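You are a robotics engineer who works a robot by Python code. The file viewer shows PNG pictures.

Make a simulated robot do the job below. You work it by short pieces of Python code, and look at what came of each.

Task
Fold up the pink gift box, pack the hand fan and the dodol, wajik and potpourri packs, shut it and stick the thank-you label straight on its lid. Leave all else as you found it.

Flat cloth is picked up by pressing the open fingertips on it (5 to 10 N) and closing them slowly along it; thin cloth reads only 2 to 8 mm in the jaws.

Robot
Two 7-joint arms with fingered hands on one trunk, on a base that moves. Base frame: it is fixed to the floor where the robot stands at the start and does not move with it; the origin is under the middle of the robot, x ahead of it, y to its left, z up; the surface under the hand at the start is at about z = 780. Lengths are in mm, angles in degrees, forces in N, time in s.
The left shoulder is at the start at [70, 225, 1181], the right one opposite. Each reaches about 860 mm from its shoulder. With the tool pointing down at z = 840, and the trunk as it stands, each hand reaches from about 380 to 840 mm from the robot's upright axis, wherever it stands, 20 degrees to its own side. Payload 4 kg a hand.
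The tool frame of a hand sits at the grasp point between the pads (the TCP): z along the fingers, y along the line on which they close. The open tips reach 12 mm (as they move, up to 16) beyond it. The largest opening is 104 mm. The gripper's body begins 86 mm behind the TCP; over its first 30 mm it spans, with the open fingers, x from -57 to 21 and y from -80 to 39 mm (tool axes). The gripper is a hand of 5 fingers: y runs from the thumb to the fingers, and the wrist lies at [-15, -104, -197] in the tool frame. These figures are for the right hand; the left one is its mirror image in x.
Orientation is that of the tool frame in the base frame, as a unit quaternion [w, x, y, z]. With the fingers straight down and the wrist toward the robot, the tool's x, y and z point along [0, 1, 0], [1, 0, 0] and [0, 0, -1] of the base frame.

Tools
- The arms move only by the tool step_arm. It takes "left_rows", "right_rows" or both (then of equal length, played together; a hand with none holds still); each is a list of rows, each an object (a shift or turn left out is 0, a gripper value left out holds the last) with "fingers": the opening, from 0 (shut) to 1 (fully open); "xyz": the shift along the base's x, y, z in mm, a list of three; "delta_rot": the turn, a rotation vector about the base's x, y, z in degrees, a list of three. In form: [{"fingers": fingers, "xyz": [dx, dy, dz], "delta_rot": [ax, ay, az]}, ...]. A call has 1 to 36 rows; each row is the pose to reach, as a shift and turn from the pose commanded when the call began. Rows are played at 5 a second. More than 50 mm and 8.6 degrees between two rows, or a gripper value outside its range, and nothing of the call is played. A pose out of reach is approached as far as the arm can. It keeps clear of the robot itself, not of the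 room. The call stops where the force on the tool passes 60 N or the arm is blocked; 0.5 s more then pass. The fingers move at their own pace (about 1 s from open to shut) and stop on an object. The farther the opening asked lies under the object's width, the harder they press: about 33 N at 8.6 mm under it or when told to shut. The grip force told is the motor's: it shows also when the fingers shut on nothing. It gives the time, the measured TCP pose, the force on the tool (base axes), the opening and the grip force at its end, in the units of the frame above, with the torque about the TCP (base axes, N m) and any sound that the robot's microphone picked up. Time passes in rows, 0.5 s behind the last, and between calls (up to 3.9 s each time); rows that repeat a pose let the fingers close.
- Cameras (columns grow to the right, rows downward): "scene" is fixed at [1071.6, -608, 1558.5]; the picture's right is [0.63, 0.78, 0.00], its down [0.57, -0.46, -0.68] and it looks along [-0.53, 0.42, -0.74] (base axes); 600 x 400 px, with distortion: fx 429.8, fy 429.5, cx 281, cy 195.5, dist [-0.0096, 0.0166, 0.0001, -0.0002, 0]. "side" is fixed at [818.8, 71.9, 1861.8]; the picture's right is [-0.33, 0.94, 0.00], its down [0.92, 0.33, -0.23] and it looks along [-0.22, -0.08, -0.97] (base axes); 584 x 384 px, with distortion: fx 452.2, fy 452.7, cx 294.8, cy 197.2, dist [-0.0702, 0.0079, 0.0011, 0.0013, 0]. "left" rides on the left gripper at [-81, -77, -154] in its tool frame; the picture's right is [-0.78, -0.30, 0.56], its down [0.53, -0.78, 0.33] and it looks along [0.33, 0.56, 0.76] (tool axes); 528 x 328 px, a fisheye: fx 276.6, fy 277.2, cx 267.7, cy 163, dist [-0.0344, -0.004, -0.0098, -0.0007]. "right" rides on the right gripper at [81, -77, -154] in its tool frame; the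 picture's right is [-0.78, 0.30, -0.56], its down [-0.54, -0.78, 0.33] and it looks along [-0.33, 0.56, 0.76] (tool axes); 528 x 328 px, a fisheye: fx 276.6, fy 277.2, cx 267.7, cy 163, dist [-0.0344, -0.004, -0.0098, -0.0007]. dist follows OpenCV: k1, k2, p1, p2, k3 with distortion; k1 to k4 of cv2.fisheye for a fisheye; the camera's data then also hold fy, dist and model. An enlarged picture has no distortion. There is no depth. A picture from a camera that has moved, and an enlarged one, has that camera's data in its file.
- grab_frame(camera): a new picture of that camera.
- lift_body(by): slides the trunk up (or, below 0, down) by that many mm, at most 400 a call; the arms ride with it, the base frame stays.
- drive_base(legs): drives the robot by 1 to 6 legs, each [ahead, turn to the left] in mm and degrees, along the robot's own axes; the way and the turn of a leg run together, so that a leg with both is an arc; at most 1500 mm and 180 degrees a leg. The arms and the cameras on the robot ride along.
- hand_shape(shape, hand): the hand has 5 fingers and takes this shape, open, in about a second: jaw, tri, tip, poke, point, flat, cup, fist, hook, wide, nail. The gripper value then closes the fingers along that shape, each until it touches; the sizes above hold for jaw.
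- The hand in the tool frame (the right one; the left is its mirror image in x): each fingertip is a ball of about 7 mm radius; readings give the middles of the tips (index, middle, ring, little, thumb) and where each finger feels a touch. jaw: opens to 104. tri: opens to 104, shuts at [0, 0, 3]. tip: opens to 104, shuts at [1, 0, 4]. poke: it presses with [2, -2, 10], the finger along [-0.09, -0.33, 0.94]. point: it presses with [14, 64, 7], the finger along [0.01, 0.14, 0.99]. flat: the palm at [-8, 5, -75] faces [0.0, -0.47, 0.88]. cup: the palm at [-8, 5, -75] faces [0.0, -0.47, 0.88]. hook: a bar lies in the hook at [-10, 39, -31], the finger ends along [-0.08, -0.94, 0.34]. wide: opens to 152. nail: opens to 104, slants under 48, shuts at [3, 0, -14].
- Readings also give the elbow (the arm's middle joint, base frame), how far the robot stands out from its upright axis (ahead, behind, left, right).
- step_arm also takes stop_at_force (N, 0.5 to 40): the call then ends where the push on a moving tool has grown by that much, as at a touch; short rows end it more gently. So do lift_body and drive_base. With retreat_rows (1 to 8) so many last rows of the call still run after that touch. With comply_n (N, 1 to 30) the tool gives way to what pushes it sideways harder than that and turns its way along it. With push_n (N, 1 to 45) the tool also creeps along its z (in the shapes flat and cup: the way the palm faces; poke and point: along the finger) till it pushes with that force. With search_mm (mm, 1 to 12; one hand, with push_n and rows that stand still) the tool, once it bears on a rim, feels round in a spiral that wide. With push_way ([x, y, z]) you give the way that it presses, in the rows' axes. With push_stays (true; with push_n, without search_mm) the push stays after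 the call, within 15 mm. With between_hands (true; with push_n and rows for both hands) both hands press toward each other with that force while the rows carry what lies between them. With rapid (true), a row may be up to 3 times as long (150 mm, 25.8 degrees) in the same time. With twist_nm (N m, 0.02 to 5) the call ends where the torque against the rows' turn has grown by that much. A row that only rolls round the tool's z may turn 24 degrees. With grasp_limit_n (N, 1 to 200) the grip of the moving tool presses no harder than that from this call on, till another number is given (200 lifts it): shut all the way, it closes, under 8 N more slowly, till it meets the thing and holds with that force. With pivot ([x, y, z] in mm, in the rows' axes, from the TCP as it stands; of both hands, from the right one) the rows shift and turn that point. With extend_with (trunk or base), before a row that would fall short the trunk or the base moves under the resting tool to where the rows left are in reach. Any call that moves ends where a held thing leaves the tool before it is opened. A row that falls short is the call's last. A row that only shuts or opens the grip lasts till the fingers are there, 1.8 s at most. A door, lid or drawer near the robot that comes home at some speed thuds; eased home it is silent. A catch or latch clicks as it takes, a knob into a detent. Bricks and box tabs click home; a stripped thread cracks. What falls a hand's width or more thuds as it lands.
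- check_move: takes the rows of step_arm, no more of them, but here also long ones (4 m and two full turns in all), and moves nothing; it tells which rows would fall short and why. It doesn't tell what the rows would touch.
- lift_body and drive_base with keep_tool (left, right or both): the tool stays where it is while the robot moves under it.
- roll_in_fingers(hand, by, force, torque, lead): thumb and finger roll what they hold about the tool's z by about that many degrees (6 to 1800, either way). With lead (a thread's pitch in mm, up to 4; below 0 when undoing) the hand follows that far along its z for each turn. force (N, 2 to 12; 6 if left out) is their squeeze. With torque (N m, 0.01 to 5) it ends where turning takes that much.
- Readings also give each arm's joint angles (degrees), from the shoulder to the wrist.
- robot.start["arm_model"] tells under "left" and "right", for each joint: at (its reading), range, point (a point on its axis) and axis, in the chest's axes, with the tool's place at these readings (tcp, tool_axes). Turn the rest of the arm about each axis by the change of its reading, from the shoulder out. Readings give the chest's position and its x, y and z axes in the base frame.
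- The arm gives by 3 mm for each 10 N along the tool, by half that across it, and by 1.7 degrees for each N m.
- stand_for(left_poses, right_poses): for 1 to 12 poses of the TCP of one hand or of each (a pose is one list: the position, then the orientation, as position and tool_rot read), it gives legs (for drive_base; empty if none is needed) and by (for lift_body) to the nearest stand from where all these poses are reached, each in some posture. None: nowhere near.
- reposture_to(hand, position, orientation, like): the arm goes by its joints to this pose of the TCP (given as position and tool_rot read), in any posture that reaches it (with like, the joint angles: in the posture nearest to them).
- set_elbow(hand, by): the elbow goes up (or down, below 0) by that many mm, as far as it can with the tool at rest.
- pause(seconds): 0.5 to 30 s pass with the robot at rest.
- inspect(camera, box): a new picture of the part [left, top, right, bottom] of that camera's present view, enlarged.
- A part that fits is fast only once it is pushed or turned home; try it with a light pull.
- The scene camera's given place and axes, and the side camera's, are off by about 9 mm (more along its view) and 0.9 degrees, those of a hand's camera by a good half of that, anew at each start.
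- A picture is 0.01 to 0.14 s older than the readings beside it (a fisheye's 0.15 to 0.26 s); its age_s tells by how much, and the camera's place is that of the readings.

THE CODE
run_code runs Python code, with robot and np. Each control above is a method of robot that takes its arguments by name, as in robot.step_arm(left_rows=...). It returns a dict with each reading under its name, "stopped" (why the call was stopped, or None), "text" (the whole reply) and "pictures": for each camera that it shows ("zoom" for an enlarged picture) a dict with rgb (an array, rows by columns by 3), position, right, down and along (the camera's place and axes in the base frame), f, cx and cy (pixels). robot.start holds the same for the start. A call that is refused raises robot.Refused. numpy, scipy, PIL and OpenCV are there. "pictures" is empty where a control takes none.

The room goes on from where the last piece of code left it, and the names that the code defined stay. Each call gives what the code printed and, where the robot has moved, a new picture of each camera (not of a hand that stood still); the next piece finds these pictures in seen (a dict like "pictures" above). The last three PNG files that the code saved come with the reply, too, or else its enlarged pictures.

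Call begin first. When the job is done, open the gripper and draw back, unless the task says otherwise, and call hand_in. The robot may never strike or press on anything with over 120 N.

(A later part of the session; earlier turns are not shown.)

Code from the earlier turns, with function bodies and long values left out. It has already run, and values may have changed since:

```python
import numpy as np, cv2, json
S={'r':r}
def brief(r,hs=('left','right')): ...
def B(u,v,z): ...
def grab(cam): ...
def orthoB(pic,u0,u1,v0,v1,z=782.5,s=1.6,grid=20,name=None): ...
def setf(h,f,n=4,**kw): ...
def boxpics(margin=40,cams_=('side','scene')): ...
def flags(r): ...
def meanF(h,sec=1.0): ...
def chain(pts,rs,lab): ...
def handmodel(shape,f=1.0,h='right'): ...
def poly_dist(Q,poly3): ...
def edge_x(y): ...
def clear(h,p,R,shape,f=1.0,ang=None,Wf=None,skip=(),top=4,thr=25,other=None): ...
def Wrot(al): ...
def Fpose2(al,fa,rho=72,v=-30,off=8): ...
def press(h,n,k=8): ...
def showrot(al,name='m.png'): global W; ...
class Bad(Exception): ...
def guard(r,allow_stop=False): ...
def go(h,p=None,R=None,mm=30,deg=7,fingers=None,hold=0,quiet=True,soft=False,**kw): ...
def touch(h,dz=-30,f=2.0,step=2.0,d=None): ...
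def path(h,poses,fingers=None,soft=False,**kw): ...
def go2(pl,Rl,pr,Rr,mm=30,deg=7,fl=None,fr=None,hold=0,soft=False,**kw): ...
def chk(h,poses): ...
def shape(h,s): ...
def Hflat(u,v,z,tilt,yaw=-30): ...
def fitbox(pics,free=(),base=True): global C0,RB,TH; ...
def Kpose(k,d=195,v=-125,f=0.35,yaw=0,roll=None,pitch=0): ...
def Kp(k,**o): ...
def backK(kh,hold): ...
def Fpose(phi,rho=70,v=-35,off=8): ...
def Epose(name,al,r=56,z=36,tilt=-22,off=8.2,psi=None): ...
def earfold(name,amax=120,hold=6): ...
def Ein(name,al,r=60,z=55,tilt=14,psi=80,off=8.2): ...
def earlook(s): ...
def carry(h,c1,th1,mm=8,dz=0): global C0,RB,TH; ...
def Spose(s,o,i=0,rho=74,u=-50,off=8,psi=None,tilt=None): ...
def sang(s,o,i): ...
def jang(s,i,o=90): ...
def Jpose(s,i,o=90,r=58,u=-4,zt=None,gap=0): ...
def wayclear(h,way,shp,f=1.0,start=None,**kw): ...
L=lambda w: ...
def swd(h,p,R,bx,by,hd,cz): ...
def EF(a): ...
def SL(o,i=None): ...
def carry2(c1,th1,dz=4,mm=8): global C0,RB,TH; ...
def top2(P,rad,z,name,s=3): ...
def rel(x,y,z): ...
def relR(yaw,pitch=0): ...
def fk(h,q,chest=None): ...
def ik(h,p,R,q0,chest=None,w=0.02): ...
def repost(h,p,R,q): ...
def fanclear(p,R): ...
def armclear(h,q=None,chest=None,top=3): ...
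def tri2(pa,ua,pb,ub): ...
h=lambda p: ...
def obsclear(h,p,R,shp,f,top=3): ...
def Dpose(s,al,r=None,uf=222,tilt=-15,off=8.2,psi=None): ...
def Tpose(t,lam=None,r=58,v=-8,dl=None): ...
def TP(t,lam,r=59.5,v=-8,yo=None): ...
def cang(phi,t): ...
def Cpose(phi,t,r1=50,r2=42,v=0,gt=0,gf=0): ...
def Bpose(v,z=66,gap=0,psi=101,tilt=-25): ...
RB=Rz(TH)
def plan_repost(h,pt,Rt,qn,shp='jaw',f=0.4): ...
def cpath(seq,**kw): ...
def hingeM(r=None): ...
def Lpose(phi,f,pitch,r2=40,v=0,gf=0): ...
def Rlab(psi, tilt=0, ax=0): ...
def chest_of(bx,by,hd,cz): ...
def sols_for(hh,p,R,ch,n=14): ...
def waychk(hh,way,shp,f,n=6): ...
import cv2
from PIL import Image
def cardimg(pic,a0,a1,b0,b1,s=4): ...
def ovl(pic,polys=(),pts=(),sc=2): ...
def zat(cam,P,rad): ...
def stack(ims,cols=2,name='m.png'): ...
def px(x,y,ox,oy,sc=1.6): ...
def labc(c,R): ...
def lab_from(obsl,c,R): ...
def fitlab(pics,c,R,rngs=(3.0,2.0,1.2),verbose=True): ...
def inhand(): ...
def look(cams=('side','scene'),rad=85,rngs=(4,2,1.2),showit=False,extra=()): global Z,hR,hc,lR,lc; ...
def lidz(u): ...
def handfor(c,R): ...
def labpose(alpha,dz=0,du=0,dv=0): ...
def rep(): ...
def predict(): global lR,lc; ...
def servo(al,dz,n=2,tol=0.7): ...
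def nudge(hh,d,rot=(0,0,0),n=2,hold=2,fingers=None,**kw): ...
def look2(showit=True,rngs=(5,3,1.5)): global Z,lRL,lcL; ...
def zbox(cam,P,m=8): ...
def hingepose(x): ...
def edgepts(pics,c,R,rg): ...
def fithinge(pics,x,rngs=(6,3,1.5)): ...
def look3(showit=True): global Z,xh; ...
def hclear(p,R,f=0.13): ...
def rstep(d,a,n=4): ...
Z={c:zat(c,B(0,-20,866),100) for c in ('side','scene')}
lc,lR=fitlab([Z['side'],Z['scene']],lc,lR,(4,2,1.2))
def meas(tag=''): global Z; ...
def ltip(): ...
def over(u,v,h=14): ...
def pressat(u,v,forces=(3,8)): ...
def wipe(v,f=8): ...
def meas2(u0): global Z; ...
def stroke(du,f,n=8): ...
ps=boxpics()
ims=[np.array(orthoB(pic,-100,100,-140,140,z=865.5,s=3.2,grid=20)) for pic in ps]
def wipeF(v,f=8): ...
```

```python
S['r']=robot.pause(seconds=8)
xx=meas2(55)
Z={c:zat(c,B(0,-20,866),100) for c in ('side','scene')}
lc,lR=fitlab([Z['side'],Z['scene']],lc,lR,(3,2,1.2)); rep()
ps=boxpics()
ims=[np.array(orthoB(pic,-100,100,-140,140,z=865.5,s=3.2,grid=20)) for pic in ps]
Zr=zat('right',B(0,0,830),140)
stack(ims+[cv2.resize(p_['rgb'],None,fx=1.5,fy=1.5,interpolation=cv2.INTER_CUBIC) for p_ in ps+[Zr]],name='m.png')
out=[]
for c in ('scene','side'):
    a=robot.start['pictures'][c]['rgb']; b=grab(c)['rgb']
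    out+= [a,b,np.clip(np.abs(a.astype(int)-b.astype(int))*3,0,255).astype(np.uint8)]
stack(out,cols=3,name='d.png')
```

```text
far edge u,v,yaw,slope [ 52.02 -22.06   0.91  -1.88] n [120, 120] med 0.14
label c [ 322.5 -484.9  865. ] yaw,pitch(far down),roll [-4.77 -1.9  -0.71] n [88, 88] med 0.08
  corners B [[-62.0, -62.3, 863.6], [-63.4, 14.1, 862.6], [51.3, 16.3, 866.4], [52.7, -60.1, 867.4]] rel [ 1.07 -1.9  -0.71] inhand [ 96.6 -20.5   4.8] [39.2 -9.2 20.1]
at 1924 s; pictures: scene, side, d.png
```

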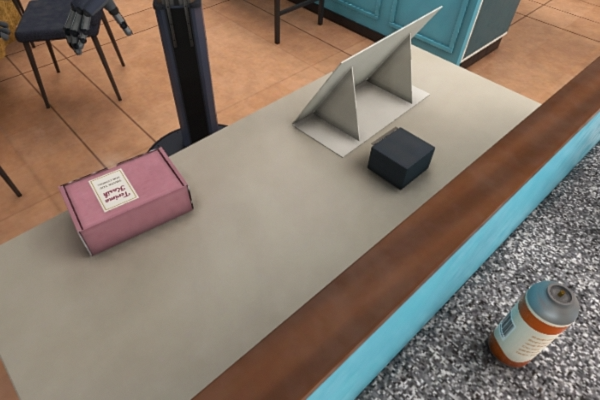

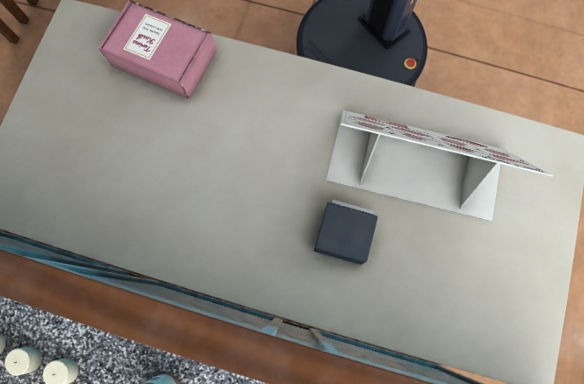

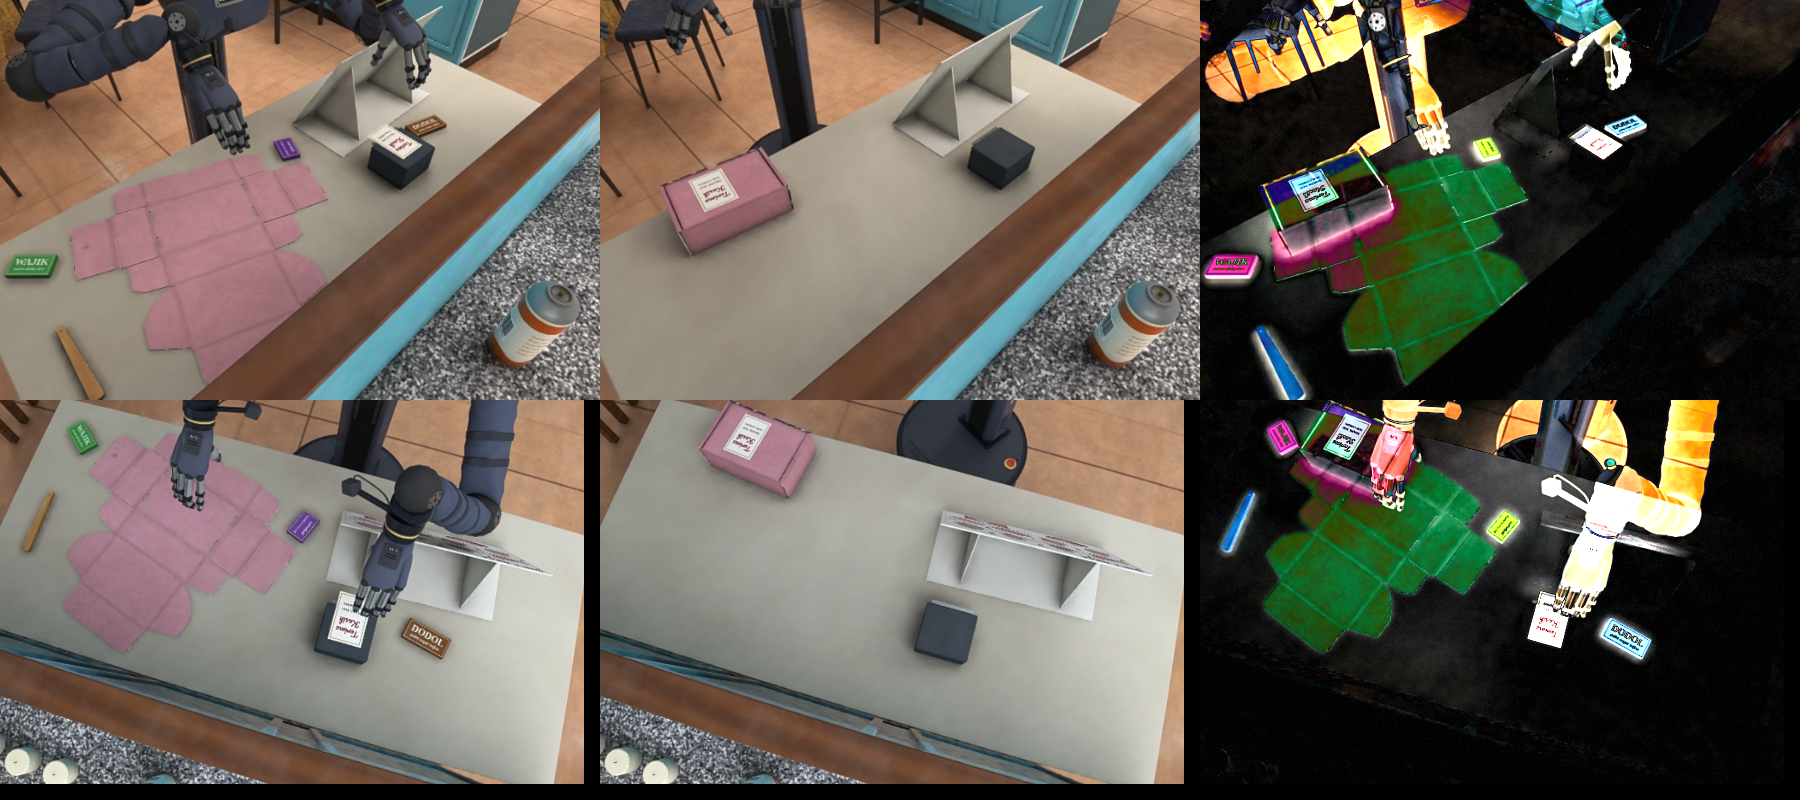

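```python
ps=boxpics()
ims=[np.array(orthoB(pic,-100,100,-140,140,z=865.5,s=3.2,grid=20)) for pic in ps]
Zr=zat('right',B(0,0,830),140)
stack(ims+[cv2.resize(p_['rgb'],None,fx=1.5,fy=1.5,interpolation=cv2.INTER_CUBIC) for p_ in ps+[Zr]],name='final.png')
```

```text
at 1924 s; pictures: none, as the robot has not moved
```

```python
import os
print(os.getcwd(), os.path.exists('final.png'))
im=Image.open('final.png'); print(im.size)
im.resize((im.size[0]*2//3,im.size[1]*2//3),Image.LANCZOS).save('m.png')
```

```text
/workdir/runs/start0 True
(1800, 2376)
at 1924 s; pictures: m.png
```

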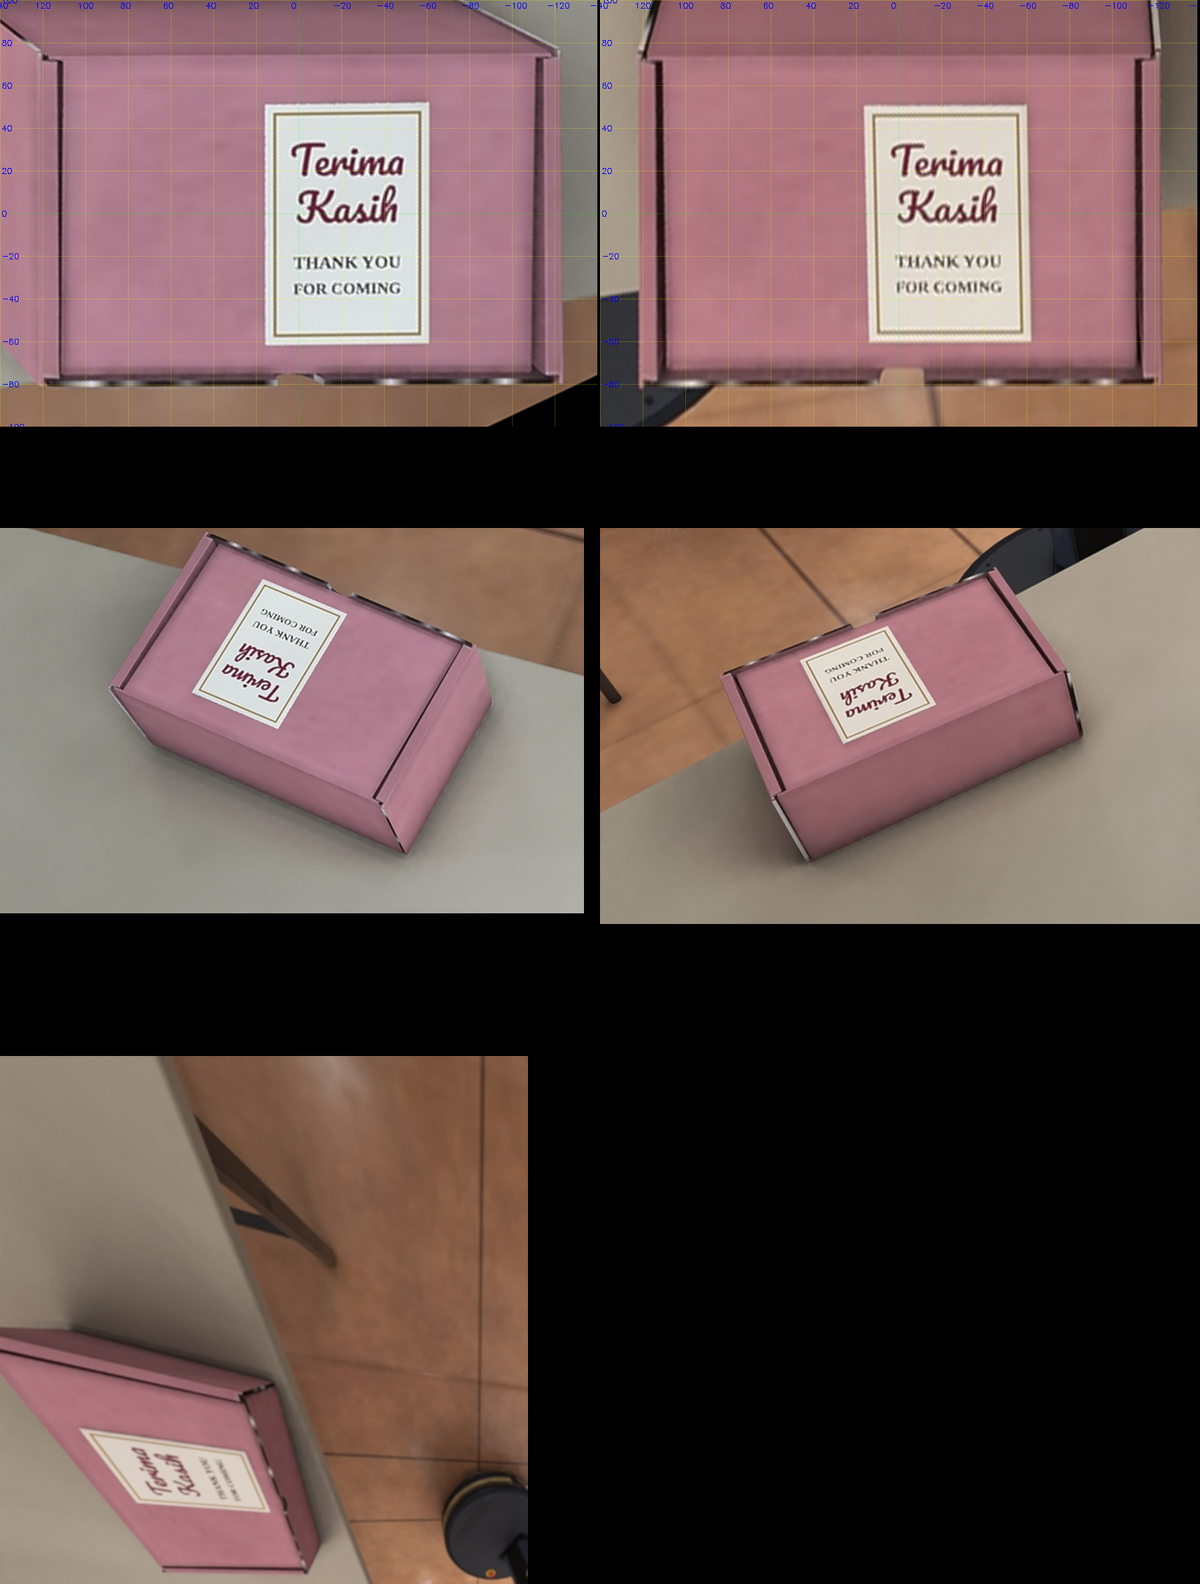

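Request:
hand_in()

```text
Handed in.
```

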